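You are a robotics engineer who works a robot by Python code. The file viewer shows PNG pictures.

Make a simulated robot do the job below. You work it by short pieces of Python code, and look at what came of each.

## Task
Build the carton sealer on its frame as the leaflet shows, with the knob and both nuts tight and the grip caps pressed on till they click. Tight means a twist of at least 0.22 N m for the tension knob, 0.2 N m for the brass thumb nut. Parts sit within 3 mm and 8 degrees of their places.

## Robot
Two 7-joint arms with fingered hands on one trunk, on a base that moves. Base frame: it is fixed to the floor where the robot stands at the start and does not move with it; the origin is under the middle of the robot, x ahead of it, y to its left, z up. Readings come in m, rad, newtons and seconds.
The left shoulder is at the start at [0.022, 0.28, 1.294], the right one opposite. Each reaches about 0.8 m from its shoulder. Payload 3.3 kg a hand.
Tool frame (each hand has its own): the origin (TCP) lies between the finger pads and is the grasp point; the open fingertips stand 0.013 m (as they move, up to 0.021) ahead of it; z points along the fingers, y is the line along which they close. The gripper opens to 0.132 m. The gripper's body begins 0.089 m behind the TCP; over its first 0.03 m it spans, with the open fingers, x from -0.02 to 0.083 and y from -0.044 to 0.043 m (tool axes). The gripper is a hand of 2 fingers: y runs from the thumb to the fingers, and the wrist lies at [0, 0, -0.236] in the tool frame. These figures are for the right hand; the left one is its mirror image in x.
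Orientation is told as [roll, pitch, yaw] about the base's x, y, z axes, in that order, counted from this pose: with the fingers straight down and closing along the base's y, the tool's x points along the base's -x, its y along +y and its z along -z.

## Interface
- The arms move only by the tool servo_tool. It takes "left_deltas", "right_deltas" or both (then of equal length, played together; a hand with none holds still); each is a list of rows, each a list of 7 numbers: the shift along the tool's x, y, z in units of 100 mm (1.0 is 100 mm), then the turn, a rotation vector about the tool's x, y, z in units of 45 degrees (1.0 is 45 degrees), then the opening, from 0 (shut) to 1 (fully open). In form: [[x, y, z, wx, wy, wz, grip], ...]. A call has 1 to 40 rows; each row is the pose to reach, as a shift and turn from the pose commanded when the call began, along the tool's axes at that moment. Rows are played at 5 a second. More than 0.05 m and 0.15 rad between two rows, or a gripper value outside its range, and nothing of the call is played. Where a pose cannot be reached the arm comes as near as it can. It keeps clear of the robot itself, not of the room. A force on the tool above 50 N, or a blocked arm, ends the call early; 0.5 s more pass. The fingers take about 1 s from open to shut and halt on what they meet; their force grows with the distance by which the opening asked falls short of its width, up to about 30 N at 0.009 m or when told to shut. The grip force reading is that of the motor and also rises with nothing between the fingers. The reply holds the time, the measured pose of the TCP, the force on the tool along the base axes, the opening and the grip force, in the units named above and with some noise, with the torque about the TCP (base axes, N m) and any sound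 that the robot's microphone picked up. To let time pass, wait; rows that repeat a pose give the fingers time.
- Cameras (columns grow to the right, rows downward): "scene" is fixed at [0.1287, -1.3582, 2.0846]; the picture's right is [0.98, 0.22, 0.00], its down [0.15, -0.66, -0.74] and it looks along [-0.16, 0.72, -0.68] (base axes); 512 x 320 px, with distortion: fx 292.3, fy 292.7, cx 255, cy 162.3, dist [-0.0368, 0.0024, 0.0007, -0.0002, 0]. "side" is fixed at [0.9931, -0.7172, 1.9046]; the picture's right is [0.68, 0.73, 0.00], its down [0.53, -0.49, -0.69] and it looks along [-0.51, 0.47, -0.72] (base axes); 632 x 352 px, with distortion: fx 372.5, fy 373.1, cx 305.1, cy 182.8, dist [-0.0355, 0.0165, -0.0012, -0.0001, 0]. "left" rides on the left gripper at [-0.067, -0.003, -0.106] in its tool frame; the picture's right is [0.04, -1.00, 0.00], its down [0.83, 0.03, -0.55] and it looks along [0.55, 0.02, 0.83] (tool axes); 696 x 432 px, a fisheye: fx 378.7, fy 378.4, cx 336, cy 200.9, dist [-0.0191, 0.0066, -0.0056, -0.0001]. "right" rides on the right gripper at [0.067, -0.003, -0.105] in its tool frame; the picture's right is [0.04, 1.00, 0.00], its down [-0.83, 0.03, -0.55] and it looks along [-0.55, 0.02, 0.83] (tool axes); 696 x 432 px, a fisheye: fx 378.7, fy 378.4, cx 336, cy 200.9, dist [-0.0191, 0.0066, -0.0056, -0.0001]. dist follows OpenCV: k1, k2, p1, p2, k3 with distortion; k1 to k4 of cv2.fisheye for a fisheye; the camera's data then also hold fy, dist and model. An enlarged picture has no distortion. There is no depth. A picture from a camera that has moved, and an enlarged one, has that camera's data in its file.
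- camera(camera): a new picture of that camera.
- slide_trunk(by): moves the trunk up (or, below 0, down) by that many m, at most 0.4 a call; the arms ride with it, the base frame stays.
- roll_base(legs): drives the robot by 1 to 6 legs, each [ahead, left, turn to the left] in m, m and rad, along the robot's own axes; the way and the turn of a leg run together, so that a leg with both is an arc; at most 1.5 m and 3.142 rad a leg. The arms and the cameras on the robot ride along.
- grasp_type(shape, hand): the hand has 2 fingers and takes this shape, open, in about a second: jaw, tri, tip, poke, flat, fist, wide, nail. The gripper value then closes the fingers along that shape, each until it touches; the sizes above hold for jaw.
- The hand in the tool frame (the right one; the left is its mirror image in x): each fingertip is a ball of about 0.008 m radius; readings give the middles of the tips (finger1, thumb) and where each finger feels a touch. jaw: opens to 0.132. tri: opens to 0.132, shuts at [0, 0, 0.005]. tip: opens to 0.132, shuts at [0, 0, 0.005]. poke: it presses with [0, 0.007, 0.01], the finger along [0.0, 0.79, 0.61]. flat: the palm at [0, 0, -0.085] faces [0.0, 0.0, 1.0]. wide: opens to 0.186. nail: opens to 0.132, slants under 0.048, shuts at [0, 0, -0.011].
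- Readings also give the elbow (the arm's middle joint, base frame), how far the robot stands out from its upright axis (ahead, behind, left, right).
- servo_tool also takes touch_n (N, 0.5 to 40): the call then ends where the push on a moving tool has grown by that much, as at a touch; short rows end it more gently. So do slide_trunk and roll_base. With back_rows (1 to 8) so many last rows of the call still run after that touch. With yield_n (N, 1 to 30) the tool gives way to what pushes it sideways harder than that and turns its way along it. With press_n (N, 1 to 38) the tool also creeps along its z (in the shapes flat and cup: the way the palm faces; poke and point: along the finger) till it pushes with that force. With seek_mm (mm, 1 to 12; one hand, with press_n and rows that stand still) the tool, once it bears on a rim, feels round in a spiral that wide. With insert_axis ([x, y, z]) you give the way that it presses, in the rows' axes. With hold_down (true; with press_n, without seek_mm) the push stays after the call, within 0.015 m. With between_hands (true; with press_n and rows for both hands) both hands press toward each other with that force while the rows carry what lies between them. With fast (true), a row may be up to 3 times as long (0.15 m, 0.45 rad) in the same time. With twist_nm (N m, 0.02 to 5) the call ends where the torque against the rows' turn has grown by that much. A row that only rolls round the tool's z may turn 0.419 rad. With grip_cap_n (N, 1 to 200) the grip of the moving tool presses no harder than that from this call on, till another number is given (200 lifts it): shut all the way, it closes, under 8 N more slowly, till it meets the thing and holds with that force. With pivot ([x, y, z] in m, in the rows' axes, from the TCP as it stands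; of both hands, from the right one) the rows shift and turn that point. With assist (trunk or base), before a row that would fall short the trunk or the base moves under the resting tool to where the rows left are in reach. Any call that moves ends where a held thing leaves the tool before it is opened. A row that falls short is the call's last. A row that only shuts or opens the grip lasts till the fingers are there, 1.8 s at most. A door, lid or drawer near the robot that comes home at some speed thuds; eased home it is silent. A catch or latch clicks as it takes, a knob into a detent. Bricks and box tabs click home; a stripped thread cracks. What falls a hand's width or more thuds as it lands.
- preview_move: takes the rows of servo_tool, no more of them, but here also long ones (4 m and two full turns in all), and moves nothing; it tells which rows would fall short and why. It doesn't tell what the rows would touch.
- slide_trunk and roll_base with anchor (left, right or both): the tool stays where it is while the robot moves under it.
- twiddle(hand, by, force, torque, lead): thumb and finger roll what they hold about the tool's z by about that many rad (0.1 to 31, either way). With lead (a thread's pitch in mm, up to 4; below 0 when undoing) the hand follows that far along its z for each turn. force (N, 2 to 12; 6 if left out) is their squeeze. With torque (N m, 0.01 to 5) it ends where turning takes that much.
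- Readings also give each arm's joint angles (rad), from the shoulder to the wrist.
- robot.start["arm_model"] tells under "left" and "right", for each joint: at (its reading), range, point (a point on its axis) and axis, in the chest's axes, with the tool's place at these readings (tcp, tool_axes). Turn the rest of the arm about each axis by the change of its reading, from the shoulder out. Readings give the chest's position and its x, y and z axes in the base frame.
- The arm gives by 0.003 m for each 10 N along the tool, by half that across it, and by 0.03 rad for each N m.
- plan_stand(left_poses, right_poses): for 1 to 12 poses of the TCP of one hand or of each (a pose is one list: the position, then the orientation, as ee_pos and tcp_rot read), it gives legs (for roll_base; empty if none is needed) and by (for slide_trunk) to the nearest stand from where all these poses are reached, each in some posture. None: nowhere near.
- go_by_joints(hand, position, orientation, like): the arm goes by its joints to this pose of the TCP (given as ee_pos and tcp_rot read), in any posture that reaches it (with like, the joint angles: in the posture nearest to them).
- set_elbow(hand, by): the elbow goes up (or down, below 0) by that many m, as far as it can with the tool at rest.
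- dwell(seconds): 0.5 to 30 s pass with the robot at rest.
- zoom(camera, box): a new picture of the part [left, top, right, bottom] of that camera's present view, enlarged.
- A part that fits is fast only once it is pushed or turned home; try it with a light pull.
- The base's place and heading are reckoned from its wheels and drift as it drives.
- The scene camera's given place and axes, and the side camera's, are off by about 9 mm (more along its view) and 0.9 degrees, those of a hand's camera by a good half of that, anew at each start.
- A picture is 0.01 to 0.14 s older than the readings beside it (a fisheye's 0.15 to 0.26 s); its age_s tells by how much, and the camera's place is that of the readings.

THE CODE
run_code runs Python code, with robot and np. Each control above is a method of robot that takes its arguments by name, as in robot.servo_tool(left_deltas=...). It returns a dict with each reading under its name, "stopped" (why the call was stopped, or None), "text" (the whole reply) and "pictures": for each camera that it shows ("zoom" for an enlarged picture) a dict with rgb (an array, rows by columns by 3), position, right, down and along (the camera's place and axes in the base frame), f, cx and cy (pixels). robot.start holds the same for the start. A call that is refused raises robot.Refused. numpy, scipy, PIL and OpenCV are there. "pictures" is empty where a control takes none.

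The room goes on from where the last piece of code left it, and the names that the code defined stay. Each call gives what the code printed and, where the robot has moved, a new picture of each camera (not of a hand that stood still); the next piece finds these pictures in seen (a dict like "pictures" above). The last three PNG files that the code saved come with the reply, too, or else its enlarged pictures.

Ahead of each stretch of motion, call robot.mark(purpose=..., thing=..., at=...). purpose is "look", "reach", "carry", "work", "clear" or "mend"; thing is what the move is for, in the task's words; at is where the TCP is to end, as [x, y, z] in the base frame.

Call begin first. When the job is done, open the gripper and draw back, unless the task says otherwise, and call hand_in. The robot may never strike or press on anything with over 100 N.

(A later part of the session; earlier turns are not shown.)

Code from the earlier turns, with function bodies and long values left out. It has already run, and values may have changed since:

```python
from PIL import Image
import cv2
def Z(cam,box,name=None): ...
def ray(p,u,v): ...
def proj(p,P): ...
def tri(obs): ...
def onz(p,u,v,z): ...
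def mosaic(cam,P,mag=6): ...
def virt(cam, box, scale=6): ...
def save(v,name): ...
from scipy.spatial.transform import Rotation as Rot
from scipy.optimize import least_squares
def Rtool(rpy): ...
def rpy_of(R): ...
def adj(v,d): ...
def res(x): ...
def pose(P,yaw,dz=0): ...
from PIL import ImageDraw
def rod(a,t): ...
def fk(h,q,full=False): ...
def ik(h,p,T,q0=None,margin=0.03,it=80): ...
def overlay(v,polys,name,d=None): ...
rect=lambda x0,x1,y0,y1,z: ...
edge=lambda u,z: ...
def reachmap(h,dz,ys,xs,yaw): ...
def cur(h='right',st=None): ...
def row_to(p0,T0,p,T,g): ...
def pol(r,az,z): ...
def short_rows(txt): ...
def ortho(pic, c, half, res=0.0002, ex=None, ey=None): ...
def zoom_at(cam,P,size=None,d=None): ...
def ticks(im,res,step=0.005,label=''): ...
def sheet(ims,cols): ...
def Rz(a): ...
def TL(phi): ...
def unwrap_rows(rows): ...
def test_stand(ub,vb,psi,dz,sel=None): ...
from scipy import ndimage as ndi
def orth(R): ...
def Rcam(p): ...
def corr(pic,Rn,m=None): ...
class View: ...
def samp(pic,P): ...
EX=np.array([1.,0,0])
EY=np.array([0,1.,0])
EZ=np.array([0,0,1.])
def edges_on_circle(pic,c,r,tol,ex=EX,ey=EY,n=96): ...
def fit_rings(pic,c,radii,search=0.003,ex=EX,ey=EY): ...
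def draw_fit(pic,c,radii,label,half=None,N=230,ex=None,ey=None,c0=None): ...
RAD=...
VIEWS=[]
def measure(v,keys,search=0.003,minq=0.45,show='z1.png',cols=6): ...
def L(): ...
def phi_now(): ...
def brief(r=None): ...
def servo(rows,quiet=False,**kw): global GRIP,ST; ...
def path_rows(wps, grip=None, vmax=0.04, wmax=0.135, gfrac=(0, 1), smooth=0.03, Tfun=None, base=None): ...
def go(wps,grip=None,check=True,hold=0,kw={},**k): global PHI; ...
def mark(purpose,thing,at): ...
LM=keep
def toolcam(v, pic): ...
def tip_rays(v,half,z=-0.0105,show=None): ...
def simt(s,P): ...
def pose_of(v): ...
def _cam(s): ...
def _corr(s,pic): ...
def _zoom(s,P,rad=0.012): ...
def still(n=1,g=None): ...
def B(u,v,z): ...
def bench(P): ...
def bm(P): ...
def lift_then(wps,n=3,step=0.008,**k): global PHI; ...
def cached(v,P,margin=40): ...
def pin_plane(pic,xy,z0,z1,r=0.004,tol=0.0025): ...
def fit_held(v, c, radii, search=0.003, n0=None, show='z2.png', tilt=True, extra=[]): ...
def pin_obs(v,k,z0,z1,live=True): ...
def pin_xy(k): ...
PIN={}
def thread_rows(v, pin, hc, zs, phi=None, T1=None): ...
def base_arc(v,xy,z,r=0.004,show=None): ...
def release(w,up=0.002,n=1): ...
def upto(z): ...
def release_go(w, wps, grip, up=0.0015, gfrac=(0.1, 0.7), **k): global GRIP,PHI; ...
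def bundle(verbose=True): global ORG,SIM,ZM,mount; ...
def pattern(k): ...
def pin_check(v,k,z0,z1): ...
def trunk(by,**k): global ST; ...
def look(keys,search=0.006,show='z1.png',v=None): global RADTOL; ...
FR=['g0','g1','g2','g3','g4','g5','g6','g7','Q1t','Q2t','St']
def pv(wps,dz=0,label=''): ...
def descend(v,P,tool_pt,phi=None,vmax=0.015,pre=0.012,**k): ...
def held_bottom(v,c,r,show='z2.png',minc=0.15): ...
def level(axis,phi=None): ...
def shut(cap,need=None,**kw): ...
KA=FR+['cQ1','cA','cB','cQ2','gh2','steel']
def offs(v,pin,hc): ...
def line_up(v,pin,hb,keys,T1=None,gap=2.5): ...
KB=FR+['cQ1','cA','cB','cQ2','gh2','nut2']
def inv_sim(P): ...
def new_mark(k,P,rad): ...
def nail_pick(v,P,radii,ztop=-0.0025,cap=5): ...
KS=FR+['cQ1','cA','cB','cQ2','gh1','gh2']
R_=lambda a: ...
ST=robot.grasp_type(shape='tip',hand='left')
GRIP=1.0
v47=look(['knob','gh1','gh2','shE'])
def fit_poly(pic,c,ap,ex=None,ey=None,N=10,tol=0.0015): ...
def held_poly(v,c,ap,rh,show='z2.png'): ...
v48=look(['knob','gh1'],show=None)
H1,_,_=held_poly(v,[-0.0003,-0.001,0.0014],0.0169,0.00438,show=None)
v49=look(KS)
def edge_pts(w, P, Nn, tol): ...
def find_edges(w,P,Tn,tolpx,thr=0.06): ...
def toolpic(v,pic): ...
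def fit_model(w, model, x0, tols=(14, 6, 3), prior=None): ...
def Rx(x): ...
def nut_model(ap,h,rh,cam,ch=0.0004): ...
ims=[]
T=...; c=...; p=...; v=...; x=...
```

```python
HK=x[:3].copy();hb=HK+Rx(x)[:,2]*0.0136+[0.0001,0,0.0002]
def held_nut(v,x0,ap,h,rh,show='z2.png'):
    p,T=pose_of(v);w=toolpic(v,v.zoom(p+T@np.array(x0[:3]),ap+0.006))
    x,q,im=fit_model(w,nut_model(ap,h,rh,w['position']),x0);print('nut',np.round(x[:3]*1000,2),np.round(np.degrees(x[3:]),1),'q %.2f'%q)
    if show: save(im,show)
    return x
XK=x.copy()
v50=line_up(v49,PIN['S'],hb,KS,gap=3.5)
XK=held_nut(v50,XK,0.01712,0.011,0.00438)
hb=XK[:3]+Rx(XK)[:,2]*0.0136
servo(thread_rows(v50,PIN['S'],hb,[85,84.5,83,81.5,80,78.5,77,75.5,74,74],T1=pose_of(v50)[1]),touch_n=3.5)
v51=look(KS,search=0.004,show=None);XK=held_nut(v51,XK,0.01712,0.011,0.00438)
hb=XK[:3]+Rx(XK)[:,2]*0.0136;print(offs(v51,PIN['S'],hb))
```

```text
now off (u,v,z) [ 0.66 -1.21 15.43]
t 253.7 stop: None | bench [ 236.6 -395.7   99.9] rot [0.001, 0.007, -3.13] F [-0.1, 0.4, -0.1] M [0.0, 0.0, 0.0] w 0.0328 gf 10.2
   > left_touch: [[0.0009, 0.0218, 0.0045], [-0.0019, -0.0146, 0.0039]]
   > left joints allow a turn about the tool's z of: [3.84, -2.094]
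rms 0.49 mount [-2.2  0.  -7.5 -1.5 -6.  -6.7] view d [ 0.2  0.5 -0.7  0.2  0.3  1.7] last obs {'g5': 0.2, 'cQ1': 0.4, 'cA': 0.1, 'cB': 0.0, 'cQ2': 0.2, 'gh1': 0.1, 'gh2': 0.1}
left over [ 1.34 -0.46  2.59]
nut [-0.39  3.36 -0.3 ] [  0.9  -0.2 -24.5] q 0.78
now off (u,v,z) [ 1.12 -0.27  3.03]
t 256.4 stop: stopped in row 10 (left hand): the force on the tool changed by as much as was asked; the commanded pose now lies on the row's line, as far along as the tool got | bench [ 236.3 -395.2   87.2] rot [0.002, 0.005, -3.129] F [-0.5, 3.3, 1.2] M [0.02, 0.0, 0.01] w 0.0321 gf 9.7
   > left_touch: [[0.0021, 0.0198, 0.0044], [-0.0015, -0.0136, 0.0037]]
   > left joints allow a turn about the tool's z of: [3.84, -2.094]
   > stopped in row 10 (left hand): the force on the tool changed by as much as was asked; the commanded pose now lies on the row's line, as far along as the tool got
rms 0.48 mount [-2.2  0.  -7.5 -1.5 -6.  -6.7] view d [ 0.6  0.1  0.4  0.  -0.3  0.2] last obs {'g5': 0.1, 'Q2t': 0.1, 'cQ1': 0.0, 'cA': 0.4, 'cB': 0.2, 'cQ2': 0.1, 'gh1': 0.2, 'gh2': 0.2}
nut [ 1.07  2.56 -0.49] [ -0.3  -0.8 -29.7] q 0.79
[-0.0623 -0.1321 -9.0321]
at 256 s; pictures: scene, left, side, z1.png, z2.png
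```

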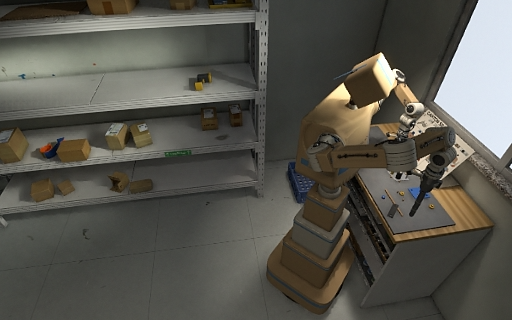

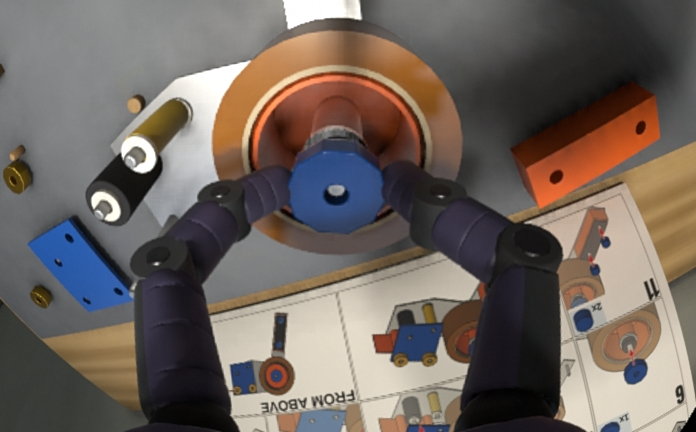

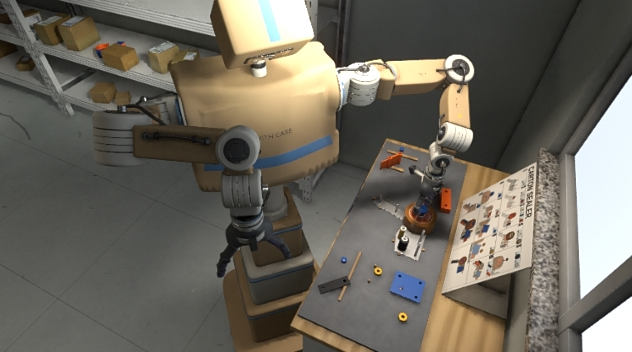

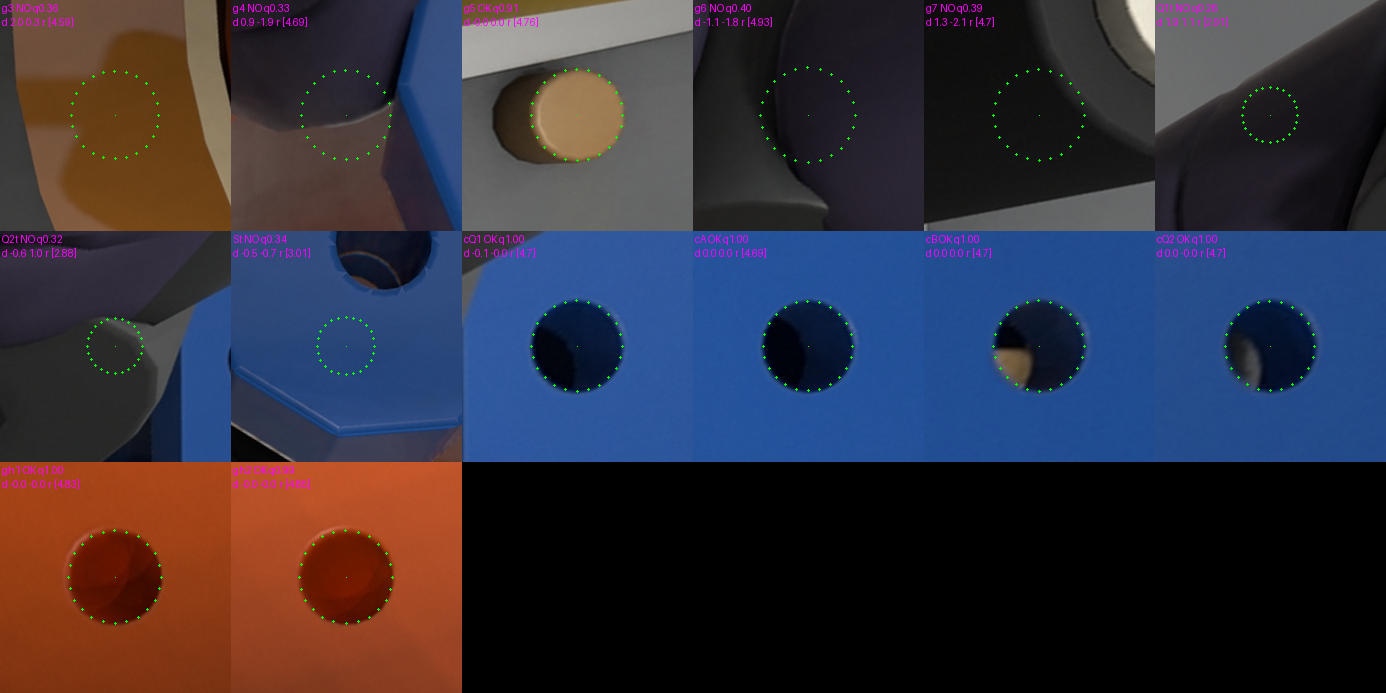

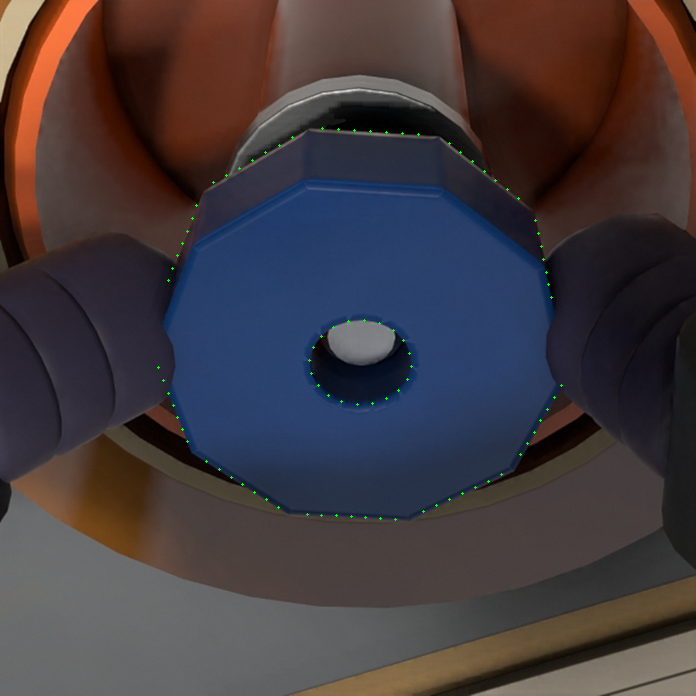

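```python
mark('work','tension knob',PIN['S'])
servo([[0.005,0.014,0,0,0,0,0],[0.01,0.028,0,0,0,0,0]]+[[0.01,0.028,0,0,0,0,0]]*3,press_n=3)
def nut_state(pin,X,ap,h,rh,H,keys):
    v=look(keys,search=0.004,show=None);p,T=pose_of(v)
    c=T.T@(np.append(pin[:2],(p+T@X[:3])[2])-p);X=held_nut(v,list(c)+[0,0,X[5]],ap,h,rh)
    print('top over mat',bm(p+T@X[:3])[2],'off axis',np.round(offs(v,pin,X[:3])[:2],2),'tilt',np.round(np.degrees(np.arccos(-(T@Rx(X))[2,2])),1))
    return v,X
v52,XK=nut_state(PIN['S'],XK,0.01712,0.011,0.00438,0.0136,KS)
```

```text
t 257.6 stop: None | bench [ 235.1 -396.7   87. ] rot [0.001, 0.005, -3.129] F [-1.3, 3.3, 3.2] M [-0.02, 0.0, -0.03] w 0.0315 gf 10.3
   > left_mean force: [-1.17, 4.78, 2.83]
   > left_touch: [[0.0014, 0.0188, 0.0038], [-0.0012, -0.0153, 0.0047]]
   > right_mean force: [-0.51, -0.01, 0.29]
   > left joints allow a turn about the tool's z of: [3.84, -2.094]
rms 0.48 mount [-2.2  0.  -7.5 -1.5 -6.  -6.7] view d [-0.3 -0.4 -1.5 -0.2  1.1  0.4] last obs {'g5': 0.2, 'cQ1': 0.3, 'cA': 0.3, 'cB': 0.3, 'cQ2': 0.4, 'gh1': 0.1, 'gh2': 0.3}
nut [ 0.84  1.54 -0.79] [ -0.2  -0.8 -30. ] q 0.78
top over mat 87.9 off axis [-0.11 -0.16] tilt 0.5
at 258 s; pictures: scene, side, z2.png
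```

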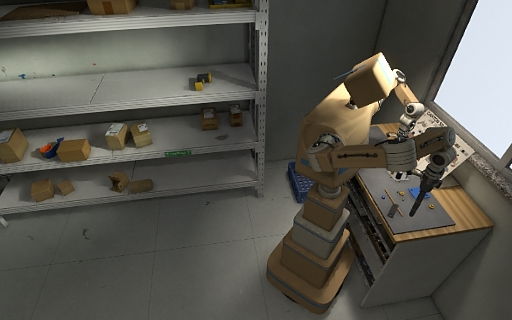

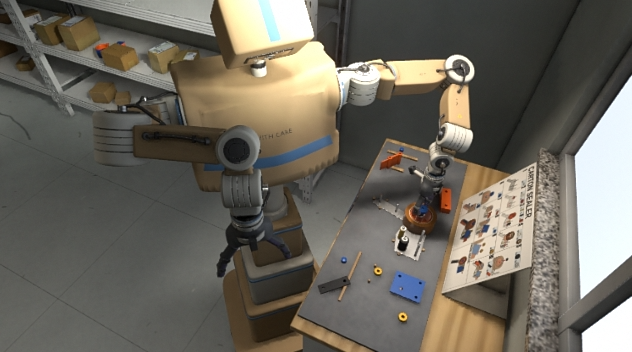

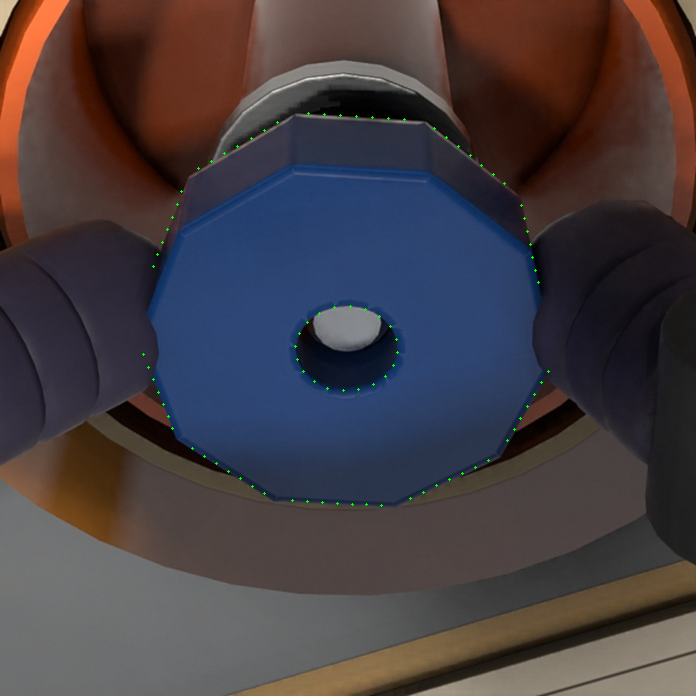

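```python
def twid(**k):
    global ST,GRIP
    ST=robot.twiddle(hand='left',**k);brief();GRIP=ST['left_grip_width']/0.132
twid(by=6.3,force=6,torque=0.3,lead=1.25)
print(ST['left_fingertips'])
def nut_state(pin,X,ap,h,rh,H,keys):
    v=look(keys,search=0.004,show=None);p,T=pose_of(v);best=None
    c=T.T@(np.append(pin[:2],(p+T@X[:3])[2])-p);w=toolpic(v,v.zoom(p+T@c,ap+0.006))
    for dz in(-0.002,0,0.002):
        for a in np.radians([0,9,18,27]):
            r=fit_model(w,nut_model(ap,h,rh,w['position']),list(c+[0,0,dz])+[0,0,a],prior=[.002,.002,.004,.03,.03,.5])
            if best is None or r[1]>best[1]: best=r
    X=best[0];save(best[2],'z2.png');print('nut',np.round(X[:3]*1000,2),np.round(np.degrees(X[3:]),1),'q %.2f'%best[1])
    print('top over mat',bm(p+T@X[:3])[2],'off axis',np.round(offs(v,pin,X[:3])[:2],2),'tilt',np.round(np.degrees(np.arccos(-(T@Rx(X))[2,2])),1))
    return v,X
v53,XK=nut_state(PIN['S'],XK,0.01712,0.011,0.00438,0.0136,KS)
```

```text
t 276.8 stop: None | bench [ 236.9 -398.9   86.8] rot [-0.003, 0.003, -0.004] F [-0.6, 0.2, 1.2] M [-0.02, 0.03, 0.04] w 0.0421 gf 0.0
   > left_mean force: [0.17, 0.18, 0.16]
   > right_mean force: [-0.12, -0.08, -0.04]
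   > fingers rolled: 6.301
   > strokes: 3
[[0.0006, 0.0296, 0.0051], [0.0003, -0.0297, 0.0045]]
rms 0.48 mount [-2.2  0.  -7.5 -1.5 -5.8 -6.7] view d [ 0.1 -0.2 -0.9 -1.2 -0.4  0.1] last obs {'g1': 0.1, 'g2': 0.2, 'Q1t': 0.3, 'Q2t': 0.3, 'St': 0.9, 'cA': 0.4, 'gh1': 0.5, 'gh2': 0.1}
nut [ 0.33 -0.55 -0.48] [-0.   0.1 -3.7] q 0.86
top over mat 86.5 off axis [-0.26  0.07] tilt 0.1
at 277 s; pictures: scene, left, side, z2.png
```

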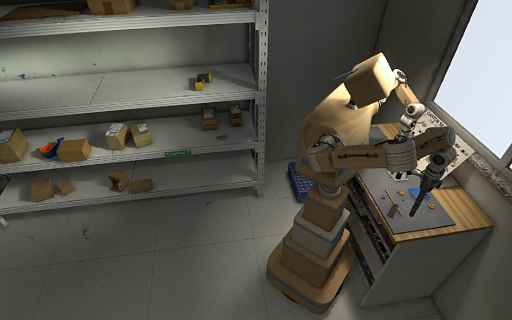

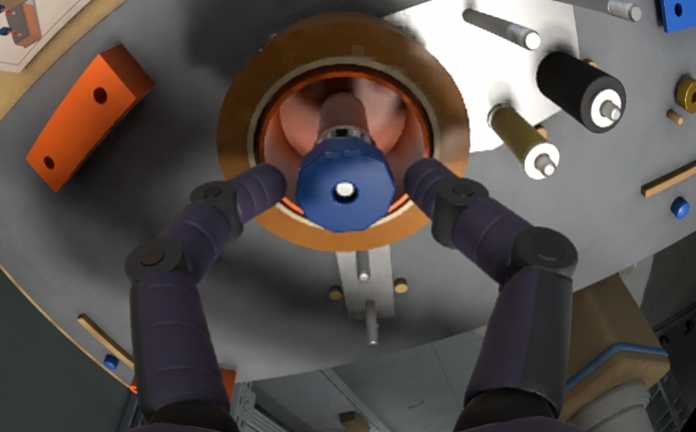

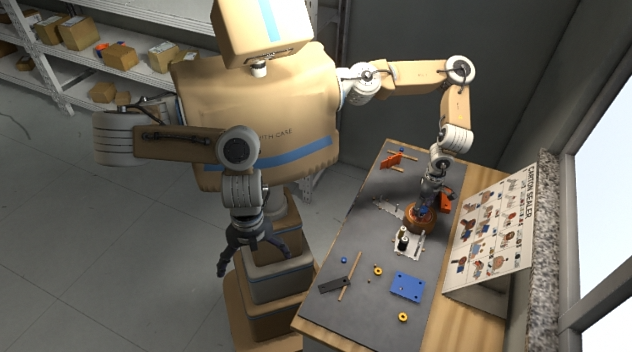

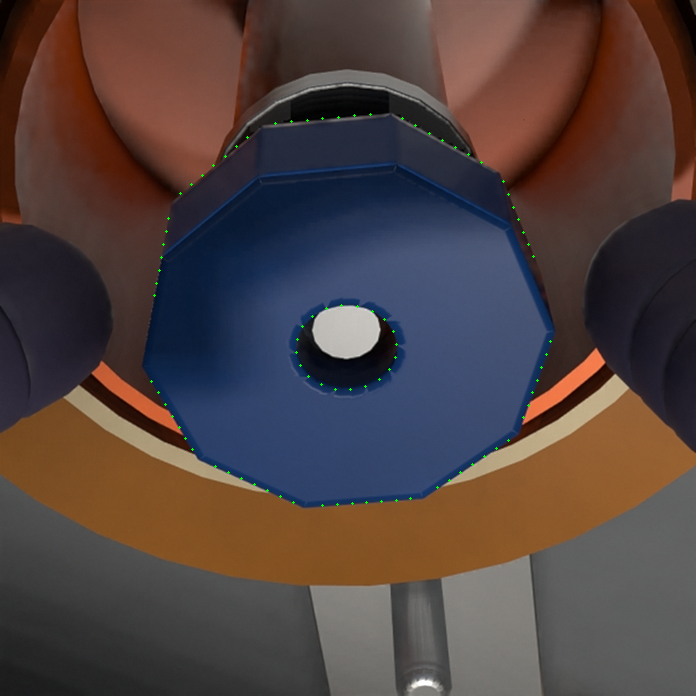

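```python
servo(still(1),grip_cap_n=25)
twid(by=26,force=8,torque=0.3,lead=1.25)
v54,XK=nut_state(PIN['S'],XK,0.01712,0.011,0.00438,0.0136,KS)
```

```text
t 277.1 stop: None | bench [ 237.  -398.8   86.7] rot [-0.003, 0.003, -0.004] F [0.0, 0.4, 0.2] M [-0.03, 0.01, 0.02] w 0.0421 gf 0.1
   > left_mean force: [0.2, 0.2, 0.49]
   > right_mean force: [-0.19, 0.05, 0.19]
   > left joints allow a turn about the tool's z of: [0.698, -5.236]
t 346.2 stop: None | bench [ 236.6 -398.4   80. ] rot [-0.002, 0.005, -0.365] F [1.4, -0.1, 0.0] M [-0.04, 0.02, 0.02] w 0.0393 gf 0.0
   > left_mean force: [-0.25, 0.01, -0.07]
   > right_mean force: [0.03, 0.09, -0.06]
   > fingers rolled: 19.199
   > strokes: 7
rms 0.48 mount [-2.2  0.  -7.7 -1.4 -5.7 -6.7] view d [ 1.   0.1 -0.4 -0.6 -0.8  0.7] last obs {'g1': 0.4, 'g2': 0.2, 'g5': 0.7, 'St': 0.3, 'gh1': 0.4, 'gh2': 0.3}
nut [-0.26 -0.5  -2.55] [-0.1 -0.2 26.1] q 0.88
top over mat 83.0 off axis [-0.23  0.04] tilt 0.1
at 346 s; pictures: scene, left, side, z2.png
```

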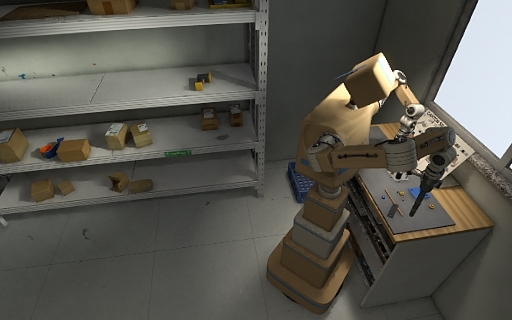

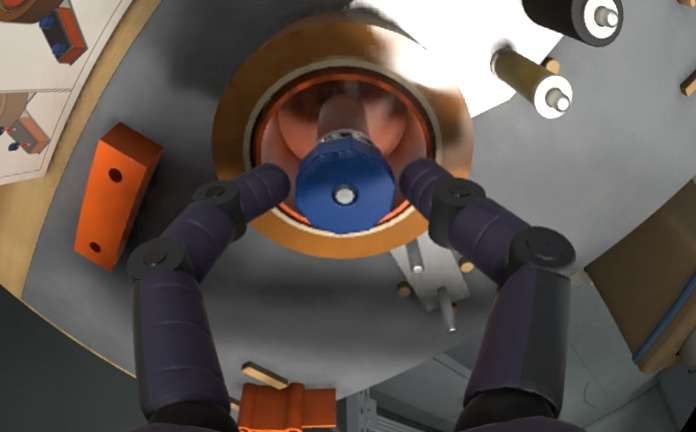

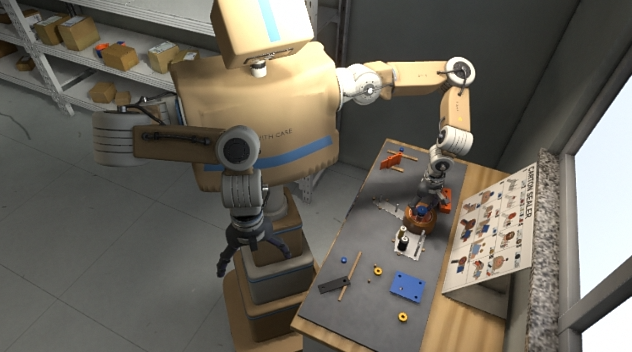

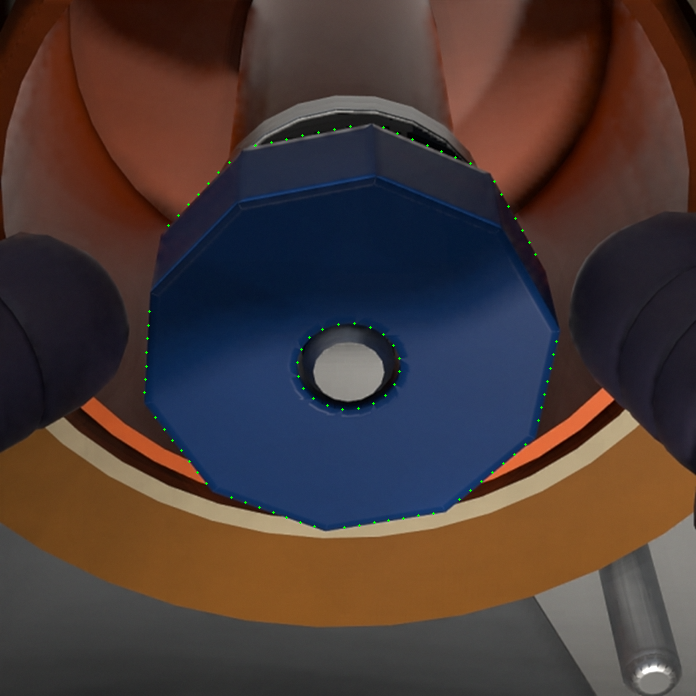

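```python
print(ST['text']);print([k for k in ST if k not in robot.start])
```

```text
t: 346.2
left_ee_pos: [0.6845, 0.1285, 0.9418]
left_tcp_rot: [-0.002, 0.005, -0.365]
left_contact_force: [1.4, -0.1, 0.0]
left_mean force: [-0.25, 0.01, -0.07]
left_torque: [-0.04, 0.02, 0.02]
left_grip_width: 0.0393
left_grip_force: 0.0
left_shape: tip
left_fingertips: [[-0.0004, 0.0281, 0.0045], [0.0001, -0.0282, 0.0057]]
left_joint angles: [0.244, 1.564, -0.773, 2.089, -1.105, -0.26, -2.613]
left_elbow: [0.5796, 0.2712, 1.3411]
right_ee_pos: [0.6073, -0.4962, 1.2073]
right_tcp_rot: [-0.003, 0.003, -0.435]
right_contact_force: [-0.5, -1.2, -0.6]
right_mean force: [0.03, 0.09, -0.06]
right_torque: [-0.02, -0.03, 0.01]
right_grip_width: 0.1319
right_grip_force: 0.0
right_shape: jaw
right_fingertips: [[0.0001, 0.0742, 0.0042], [0.0008, -0.0746, 0.0049]]
right_joint angles: [2.131, 0.138, -1.808, 1.511, -1.456, 0.559, 1.34]
right_elbow: [0.4233, -0.6045, 1.5102]
trunk travel left (down, up): [-0.641, 0.12]
robot x, y, heading: [0.3034, -0.2267, -0.432]
stands out: [0.437, 0.3, 0.636, 0.352]
chest position: [0.306, -0.2266, 1.3586]
chest axes: [[0.9073, -0.4204, -0.0052], [0.4204, 0.9073, -0.0019], [0.0055, -0.0004, 1.0]]
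fingers rolled: 19.199
strokes: 7
['left_mean force', 'right_mean force', 'fingers rolled', 'strokes']
at 346 s; pictures: none, as the robot has not moved
```

```python
def roll_rows(total,step,g,dz=0,xy=(0,0)):
    n=max(1,int(np.ceil(abs(total)/step)))
    return [[xy[0]*10*(i+1)/n,xy[1]*10*(i+1)/n,dz*10*(i+1)/n,0,0,total*(i+1)/n/(np.pi/4),g] for i in range(n)]
g=0.046/0.132
servo([[0,0,0,0,0,0,g]]+roll_rows(-np.radians(99.9),0.35,g,dz=-0.001))
PHI=phi_now();PHI=PHI if PHI<0 else PHI-360;print(PHI)
v55,XK=nut_state(PIN['S'],XK,0.01712,0.011,0.00438,0.0136,KS)
shut(20)
servo(roll_rows(1.2,0.04,0.0),twist_nm=0.3)
PHI=phi_now();print(PHI)
```

```text
t 348.1 stop: None | bench [ 234.  -397.2   82.3] rot [0.003, 0.002, 1.38] F [-1.1, 0.1, -0.6] M [0.02, 0.01, -0.02] w 0.0455 gf 0.0
   > left joints allow a turn about the tool's z of: [2.094, -3.84]
-121.57482794242051
rms 0.52 mount [-2.3  0.  -7.8 -1.5 -5.7 -6.5] view d [-0.3  1.2 -0.9  1.2 -2.1 -3.6] last obs {'g0': 0.7, 'g1': 2.2, 'g2': 0.9, 'Q1t': 4.7, 'St': 4.4}
nut [-0.63 -0.87 -1.38] [-0.1  1.3 17.3] q 0.67
top over mat 83.3 off axis [0.64 1.82] tilt 1.2
t 349.7 stop: None | bench [ 234.4 -397.3   81.7] rot [0.002, 0.001, 1.376] F [2.6, -1.3, 0.5] M [-0.03, 0.0, -0.02] w 0.0281 gf 20.2
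   > left_mean force: [0.6, -0.14, 0.13]
   > left_touch: [[-0.0002, 0.0167, 0.0047], [-0.0002, -0.017, 0.0037]]
   > right_mean force: [0.03, -0.11, -0.16]
   > left joints allow a turn about the tool's z of: [2.094, -3.84]
t 358.5 stop: None | bench [ 236.8 -398.6   81.8] rot [0.0, 0.005, 0.185] F [2.2, 0.0, -0.9] M [0.0, 0.0, 0.28] w 0.028 gf 19.5
   > left_touch: [[0.0002, 0.016, 0.0046], [0.0, -0.0176, 0.0033]]
   > left joints allow a turn about the tool's z of: [0.873, -5.061]
-190.04328446055385
at 359 s; pictures: scene, left, side, z2.png
```

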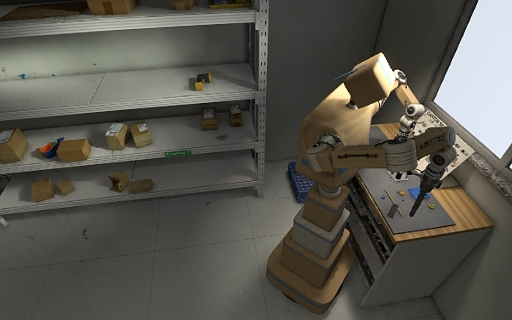

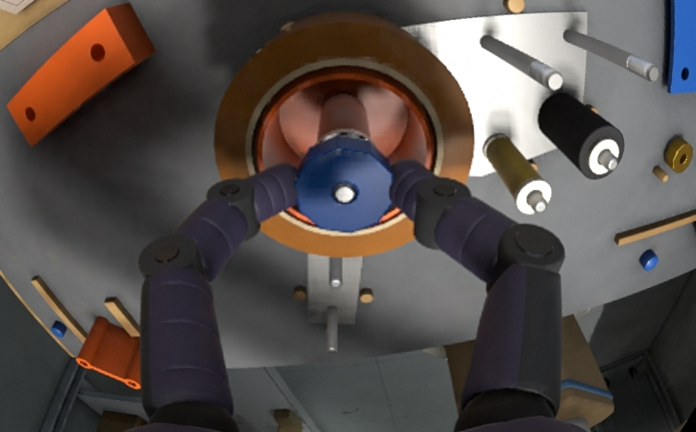

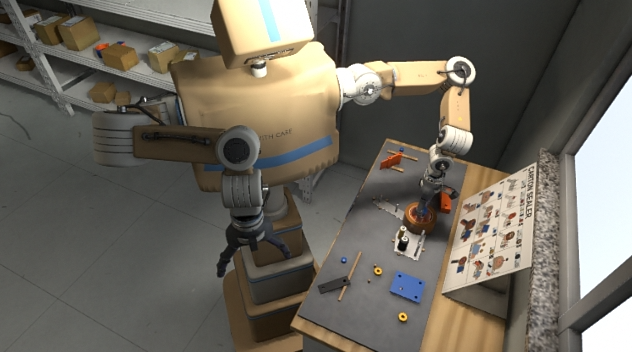

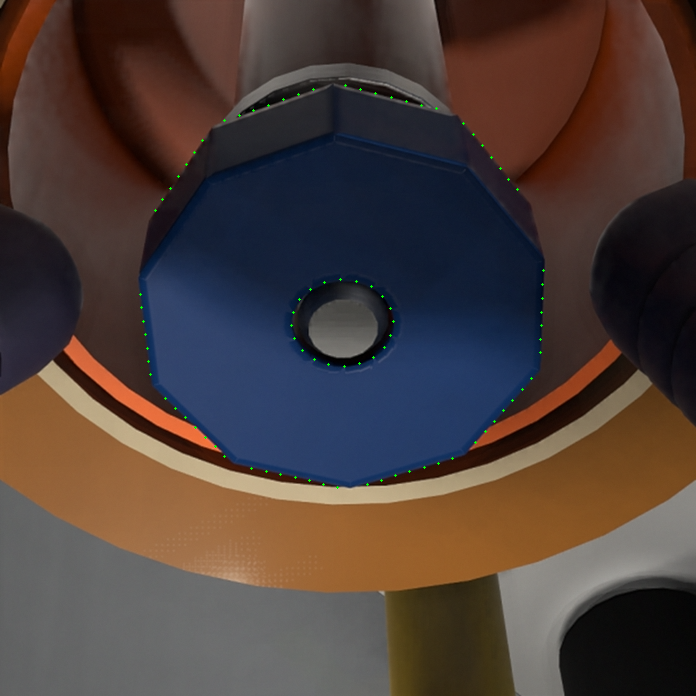

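```python
import inspect
r=robot.dwell(seconds=0.5);print(r['left_torque'],r['left_contact_force'],r['left_grip_width'],r['left_grip_force'])
ST=r
from PIL import Image
p=robot.camera(camera='left')['pictures']['left'];Image.fromarray(p['rgb']).save('a.png')
p=robot.camera(camera='side')['pictures']['side'];Image.fromarray(p['rgb']).save('b.png')
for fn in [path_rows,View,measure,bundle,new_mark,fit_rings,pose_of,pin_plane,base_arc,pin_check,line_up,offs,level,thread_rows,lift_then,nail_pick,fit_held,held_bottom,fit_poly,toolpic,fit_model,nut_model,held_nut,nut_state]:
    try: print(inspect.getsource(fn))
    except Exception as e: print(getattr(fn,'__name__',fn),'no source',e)
```

```text
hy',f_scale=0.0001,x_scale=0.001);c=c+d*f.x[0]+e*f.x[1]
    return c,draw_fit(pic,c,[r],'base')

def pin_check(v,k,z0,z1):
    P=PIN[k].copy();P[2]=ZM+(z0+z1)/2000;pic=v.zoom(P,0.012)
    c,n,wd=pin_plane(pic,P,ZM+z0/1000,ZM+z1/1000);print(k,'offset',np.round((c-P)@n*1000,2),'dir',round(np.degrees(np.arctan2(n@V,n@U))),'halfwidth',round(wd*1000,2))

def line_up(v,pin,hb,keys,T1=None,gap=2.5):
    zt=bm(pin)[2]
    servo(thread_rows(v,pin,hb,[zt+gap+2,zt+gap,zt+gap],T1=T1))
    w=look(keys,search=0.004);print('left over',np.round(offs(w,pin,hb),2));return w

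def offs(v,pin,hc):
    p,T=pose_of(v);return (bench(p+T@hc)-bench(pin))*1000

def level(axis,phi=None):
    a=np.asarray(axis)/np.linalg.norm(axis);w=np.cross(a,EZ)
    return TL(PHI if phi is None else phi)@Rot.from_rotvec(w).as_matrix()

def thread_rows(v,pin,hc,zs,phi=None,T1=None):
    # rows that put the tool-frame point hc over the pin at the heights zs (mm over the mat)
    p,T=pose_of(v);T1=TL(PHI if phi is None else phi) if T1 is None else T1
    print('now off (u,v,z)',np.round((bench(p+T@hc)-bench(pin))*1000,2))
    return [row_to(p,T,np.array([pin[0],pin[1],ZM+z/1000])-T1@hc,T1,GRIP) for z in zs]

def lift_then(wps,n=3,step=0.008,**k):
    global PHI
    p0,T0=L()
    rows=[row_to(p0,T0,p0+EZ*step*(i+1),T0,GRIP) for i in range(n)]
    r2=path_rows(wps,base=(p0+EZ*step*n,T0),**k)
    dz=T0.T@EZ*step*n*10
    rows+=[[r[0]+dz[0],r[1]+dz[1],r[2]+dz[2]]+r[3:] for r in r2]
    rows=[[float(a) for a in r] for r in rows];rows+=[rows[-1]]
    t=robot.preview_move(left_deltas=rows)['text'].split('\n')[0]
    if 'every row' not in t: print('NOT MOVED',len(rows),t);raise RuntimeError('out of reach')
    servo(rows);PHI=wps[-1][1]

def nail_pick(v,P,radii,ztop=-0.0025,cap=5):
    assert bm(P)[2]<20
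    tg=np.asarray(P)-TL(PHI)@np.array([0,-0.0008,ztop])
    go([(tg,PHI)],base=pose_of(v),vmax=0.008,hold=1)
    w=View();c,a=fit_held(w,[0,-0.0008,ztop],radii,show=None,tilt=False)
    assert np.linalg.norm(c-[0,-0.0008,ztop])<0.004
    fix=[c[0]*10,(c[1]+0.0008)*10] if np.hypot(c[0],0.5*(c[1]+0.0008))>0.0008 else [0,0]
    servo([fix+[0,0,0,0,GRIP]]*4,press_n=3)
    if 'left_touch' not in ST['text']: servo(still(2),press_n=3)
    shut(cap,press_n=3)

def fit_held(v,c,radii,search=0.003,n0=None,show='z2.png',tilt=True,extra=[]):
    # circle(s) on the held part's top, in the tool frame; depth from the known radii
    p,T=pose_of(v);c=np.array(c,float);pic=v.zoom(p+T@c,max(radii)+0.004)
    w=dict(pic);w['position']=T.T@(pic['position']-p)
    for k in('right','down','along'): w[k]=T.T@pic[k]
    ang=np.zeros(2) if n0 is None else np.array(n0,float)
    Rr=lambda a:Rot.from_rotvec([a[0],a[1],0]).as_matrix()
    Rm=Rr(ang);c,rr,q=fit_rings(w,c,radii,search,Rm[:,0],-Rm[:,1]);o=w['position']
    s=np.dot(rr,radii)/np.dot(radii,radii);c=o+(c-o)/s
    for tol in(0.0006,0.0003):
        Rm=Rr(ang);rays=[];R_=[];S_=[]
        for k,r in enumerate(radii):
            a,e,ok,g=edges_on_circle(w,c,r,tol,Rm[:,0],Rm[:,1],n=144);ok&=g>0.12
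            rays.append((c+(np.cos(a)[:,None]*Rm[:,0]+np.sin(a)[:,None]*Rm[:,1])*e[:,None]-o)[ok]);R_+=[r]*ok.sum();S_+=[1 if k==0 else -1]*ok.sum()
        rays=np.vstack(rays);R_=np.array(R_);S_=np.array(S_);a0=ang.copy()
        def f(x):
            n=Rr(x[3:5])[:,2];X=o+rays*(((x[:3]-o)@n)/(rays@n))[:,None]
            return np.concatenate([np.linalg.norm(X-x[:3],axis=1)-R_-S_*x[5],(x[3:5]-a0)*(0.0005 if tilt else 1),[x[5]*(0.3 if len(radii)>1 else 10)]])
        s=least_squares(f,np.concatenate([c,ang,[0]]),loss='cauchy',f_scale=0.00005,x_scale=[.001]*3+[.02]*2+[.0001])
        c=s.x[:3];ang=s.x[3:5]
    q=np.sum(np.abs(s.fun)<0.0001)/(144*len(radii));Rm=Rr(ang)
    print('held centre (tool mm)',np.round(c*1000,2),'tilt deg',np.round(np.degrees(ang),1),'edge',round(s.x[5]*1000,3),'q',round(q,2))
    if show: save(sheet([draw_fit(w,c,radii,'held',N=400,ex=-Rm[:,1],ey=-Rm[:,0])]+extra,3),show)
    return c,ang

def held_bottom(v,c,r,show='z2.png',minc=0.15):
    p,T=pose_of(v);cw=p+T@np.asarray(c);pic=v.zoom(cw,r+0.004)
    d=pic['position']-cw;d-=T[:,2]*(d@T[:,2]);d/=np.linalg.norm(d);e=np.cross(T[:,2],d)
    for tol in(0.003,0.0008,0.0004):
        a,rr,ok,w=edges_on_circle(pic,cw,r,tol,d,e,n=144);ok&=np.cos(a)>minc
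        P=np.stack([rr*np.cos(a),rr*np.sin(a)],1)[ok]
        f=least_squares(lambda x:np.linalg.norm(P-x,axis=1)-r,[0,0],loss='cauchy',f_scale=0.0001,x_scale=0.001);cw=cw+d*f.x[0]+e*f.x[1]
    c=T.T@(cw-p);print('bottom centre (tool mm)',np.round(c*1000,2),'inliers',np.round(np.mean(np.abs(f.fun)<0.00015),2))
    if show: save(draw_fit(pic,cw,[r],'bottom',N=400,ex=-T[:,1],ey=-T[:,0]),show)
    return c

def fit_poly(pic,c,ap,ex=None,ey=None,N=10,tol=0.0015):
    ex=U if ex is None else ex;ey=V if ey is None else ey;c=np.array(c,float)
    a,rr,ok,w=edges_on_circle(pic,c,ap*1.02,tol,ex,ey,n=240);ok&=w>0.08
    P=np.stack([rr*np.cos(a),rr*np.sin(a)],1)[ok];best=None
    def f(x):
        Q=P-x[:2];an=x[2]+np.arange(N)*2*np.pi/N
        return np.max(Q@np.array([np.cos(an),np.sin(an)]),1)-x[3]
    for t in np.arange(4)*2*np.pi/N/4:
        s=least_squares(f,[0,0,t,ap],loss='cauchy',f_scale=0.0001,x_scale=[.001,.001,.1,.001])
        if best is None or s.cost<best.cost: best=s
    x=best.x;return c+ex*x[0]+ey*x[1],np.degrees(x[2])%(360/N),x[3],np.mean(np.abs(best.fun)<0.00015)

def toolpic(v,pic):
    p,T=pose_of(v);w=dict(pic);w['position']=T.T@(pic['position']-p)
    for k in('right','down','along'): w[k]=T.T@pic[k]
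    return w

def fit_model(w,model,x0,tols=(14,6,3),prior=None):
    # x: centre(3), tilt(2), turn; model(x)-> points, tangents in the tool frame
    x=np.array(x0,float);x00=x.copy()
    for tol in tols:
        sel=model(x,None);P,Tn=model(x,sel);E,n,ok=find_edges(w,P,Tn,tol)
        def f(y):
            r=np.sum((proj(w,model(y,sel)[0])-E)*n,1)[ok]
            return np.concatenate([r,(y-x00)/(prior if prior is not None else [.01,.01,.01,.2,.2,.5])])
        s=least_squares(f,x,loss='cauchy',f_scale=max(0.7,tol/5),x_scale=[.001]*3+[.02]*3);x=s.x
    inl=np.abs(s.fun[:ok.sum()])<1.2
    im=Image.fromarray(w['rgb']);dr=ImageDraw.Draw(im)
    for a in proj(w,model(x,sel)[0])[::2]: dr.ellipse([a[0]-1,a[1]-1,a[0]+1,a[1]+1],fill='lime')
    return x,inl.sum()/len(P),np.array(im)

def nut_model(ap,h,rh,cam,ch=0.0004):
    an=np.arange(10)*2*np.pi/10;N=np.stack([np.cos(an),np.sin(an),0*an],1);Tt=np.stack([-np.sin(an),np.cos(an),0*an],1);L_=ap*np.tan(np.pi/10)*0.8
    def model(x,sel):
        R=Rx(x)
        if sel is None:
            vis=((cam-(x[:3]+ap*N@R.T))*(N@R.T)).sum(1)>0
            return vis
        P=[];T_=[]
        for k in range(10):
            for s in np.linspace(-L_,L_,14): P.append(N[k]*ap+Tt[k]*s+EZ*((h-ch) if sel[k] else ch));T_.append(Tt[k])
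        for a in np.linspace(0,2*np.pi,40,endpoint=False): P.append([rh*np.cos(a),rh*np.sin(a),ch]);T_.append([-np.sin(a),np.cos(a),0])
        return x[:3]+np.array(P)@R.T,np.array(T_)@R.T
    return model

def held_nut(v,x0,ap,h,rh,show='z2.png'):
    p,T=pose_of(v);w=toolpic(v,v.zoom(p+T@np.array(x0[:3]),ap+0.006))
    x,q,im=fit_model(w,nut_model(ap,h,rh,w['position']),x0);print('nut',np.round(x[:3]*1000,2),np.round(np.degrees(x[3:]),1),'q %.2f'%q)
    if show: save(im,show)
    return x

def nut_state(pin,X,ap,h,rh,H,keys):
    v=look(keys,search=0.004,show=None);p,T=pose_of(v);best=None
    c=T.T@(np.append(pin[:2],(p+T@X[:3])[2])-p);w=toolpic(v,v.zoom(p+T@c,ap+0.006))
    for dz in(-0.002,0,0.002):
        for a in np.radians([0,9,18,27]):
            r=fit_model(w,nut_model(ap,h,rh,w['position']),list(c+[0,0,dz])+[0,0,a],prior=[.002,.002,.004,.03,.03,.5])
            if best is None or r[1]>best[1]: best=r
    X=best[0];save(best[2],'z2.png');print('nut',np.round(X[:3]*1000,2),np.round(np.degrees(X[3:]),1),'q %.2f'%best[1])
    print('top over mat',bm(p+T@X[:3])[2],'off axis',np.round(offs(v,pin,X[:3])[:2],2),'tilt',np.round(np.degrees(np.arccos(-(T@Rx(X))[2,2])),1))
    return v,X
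at 359 s; pictures: scene, side, a.png, b.png
```

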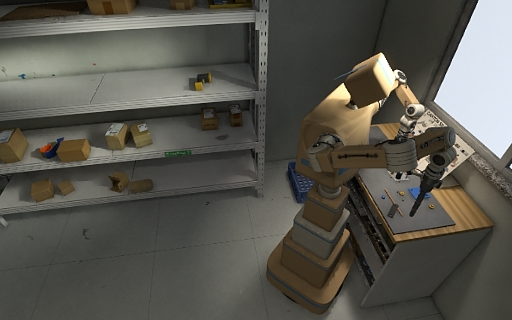

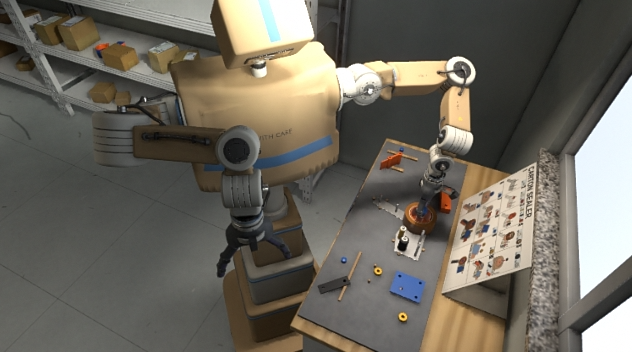

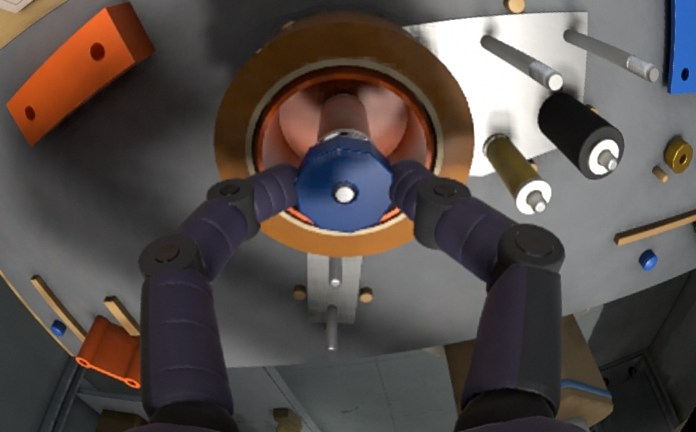

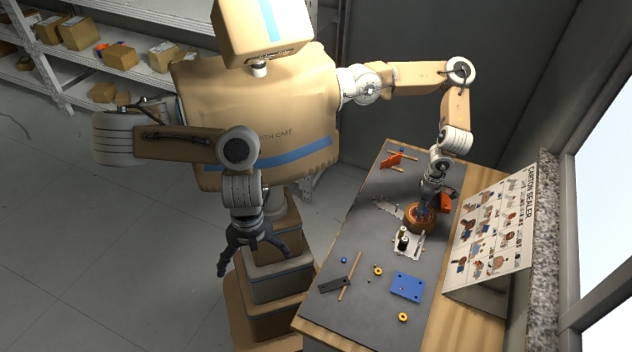

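```python
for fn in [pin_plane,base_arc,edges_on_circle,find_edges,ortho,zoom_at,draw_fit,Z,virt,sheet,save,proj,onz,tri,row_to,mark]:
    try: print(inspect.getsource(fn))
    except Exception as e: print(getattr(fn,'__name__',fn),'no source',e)
for k in LM: print(k,np.round(bm(LM[k]),1),np.round(np.array(RAD[k])*1000,2))
print({k:np.round(bm(PIN[k]),1) for k in PIN});print(FR,KS,KA,KB,PHI,phi_now(),len(VIEWS))
```

```text
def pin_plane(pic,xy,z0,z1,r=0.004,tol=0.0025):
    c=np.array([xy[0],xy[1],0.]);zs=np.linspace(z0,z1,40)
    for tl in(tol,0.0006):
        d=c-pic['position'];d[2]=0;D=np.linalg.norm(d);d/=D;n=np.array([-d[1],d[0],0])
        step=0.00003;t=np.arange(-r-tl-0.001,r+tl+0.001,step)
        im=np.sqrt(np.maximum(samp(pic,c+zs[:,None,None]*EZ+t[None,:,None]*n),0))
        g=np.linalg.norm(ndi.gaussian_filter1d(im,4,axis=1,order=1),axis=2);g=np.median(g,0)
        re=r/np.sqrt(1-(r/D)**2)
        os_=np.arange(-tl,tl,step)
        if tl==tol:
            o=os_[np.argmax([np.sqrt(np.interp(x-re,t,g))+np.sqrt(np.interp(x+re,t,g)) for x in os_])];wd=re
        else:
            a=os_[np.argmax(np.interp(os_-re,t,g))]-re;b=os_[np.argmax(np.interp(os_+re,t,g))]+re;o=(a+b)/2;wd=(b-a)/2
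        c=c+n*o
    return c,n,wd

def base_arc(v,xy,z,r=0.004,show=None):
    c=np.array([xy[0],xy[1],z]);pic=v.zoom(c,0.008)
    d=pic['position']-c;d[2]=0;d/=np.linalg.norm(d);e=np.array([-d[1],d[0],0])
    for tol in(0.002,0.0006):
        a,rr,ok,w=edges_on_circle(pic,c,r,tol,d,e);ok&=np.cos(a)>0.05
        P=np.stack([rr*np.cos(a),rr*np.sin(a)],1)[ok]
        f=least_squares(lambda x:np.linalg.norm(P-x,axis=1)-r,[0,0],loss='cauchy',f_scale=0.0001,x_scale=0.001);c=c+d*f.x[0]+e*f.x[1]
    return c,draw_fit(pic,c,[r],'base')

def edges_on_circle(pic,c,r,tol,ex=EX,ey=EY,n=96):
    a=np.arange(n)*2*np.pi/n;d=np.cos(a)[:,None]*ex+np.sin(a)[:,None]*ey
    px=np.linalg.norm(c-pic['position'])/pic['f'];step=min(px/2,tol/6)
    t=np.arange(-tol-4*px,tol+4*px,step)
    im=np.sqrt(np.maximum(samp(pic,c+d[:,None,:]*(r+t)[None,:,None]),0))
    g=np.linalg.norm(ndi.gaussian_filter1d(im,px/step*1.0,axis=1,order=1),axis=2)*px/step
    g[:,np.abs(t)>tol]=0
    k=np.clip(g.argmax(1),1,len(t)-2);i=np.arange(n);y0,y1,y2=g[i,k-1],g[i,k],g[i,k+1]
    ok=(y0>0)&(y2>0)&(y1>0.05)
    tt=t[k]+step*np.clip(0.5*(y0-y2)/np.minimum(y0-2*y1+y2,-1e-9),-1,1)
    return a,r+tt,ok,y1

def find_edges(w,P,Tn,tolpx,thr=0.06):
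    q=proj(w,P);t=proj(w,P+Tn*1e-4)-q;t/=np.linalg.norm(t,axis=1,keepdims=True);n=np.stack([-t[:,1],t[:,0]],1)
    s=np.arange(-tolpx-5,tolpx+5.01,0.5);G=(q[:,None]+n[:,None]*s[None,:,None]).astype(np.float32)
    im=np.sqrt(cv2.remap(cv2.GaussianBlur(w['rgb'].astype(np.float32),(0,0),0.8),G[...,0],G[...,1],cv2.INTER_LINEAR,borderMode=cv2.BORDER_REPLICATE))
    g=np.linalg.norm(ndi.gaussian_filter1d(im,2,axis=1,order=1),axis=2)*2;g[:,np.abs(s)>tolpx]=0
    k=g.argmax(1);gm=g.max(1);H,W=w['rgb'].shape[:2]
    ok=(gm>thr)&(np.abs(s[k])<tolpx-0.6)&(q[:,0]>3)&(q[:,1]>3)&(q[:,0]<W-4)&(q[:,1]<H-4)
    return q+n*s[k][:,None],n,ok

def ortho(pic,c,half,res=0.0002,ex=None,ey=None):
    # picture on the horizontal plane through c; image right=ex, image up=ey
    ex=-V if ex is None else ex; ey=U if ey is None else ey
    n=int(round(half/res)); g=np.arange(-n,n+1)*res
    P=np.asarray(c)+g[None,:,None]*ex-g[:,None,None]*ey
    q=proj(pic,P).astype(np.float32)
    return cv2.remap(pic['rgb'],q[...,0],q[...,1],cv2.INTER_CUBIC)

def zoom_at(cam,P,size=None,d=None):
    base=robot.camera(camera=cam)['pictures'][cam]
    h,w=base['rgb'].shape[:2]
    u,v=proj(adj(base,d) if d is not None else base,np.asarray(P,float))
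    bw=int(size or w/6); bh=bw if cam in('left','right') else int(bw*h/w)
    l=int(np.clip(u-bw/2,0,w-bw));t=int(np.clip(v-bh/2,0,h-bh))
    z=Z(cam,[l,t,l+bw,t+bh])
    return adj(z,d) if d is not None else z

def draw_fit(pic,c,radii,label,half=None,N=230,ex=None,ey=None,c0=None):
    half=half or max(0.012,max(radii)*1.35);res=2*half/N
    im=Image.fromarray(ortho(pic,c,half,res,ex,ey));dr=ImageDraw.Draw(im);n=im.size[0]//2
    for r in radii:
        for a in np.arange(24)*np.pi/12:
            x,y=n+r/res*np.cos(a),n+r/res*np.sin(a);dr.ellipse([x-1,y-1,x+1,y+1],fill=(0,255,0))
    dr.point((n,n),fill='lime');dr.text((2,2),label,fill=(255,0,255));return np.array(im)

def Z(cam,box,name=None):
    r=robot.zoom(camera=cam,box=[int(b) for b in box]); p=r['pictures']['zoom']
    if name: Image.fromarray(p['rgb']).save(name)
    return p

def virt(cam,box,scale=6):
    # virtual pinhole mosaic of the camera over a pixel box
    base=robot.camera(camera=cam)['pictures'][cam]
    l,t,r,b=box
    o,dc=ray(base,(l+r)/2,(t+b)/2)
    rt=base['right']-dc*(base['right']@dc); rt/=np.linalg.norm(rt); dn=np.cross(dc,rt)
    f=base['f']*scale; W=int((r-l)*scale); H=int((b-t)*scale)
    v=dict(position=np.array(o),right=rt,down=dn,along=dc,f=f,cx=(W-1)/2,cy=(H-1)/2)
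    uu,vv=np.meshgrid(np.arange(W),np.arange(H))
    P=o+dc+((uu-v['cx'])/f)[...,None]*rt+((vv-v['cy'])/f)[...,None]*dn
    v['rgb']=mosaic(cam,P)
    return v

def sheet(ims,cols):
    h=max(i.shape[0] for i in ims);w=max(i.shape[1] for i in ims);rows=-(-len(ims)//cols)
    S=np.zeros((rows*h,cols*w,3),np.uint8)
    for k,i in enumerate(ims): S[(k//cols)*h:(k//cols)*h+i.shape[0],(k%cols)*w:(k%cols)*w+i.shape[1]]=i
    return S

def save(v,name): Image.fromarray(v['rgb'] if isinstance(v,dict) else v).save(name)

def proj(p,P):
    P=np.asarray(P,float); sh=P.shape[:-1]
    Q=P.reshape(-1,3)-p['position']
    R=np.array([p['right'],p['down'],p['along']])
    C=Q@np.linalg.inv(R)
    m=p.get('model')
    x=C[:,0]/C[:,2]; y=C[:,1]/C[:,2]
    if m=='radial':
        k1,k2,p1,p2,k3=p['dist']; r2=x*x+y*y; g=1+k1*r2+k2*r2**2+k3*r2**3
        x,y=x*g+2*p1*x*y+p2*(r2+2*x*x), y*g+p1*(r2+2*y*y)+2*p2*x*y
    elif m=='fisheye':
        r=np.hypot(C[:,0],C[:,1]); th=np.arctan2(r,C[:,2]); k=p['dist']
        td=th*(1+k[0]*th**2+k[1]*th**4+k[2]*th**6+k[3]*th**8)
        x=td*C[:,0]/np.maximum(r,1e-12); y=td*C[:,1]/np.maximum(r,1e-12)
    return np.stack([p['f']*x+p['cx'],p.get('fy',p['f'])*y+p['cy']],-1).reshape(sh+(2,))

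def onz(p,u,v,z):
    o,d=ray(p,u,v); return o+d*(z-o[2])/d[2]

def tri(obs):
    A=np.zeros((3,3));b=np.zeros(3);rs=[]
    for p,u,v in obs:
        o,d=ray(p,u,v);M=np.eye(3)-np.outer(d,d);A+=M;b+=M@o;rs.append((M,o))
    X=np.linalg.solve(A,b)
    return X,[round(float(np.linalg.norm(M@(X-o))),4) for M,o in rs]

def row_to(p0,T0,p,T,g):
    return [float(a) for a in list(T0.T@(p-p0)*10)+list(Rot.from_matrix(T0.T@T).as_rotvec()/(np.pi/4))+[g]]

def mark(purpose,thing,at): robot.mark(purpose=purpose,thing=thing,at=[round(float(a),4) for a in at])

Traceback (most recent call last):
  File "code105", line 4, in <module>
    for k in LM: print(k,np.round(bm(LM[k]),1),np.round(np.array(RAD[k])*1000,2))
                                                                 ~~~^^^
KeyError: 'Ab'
at 359 s; pictures: none, as the robot has not moved
```

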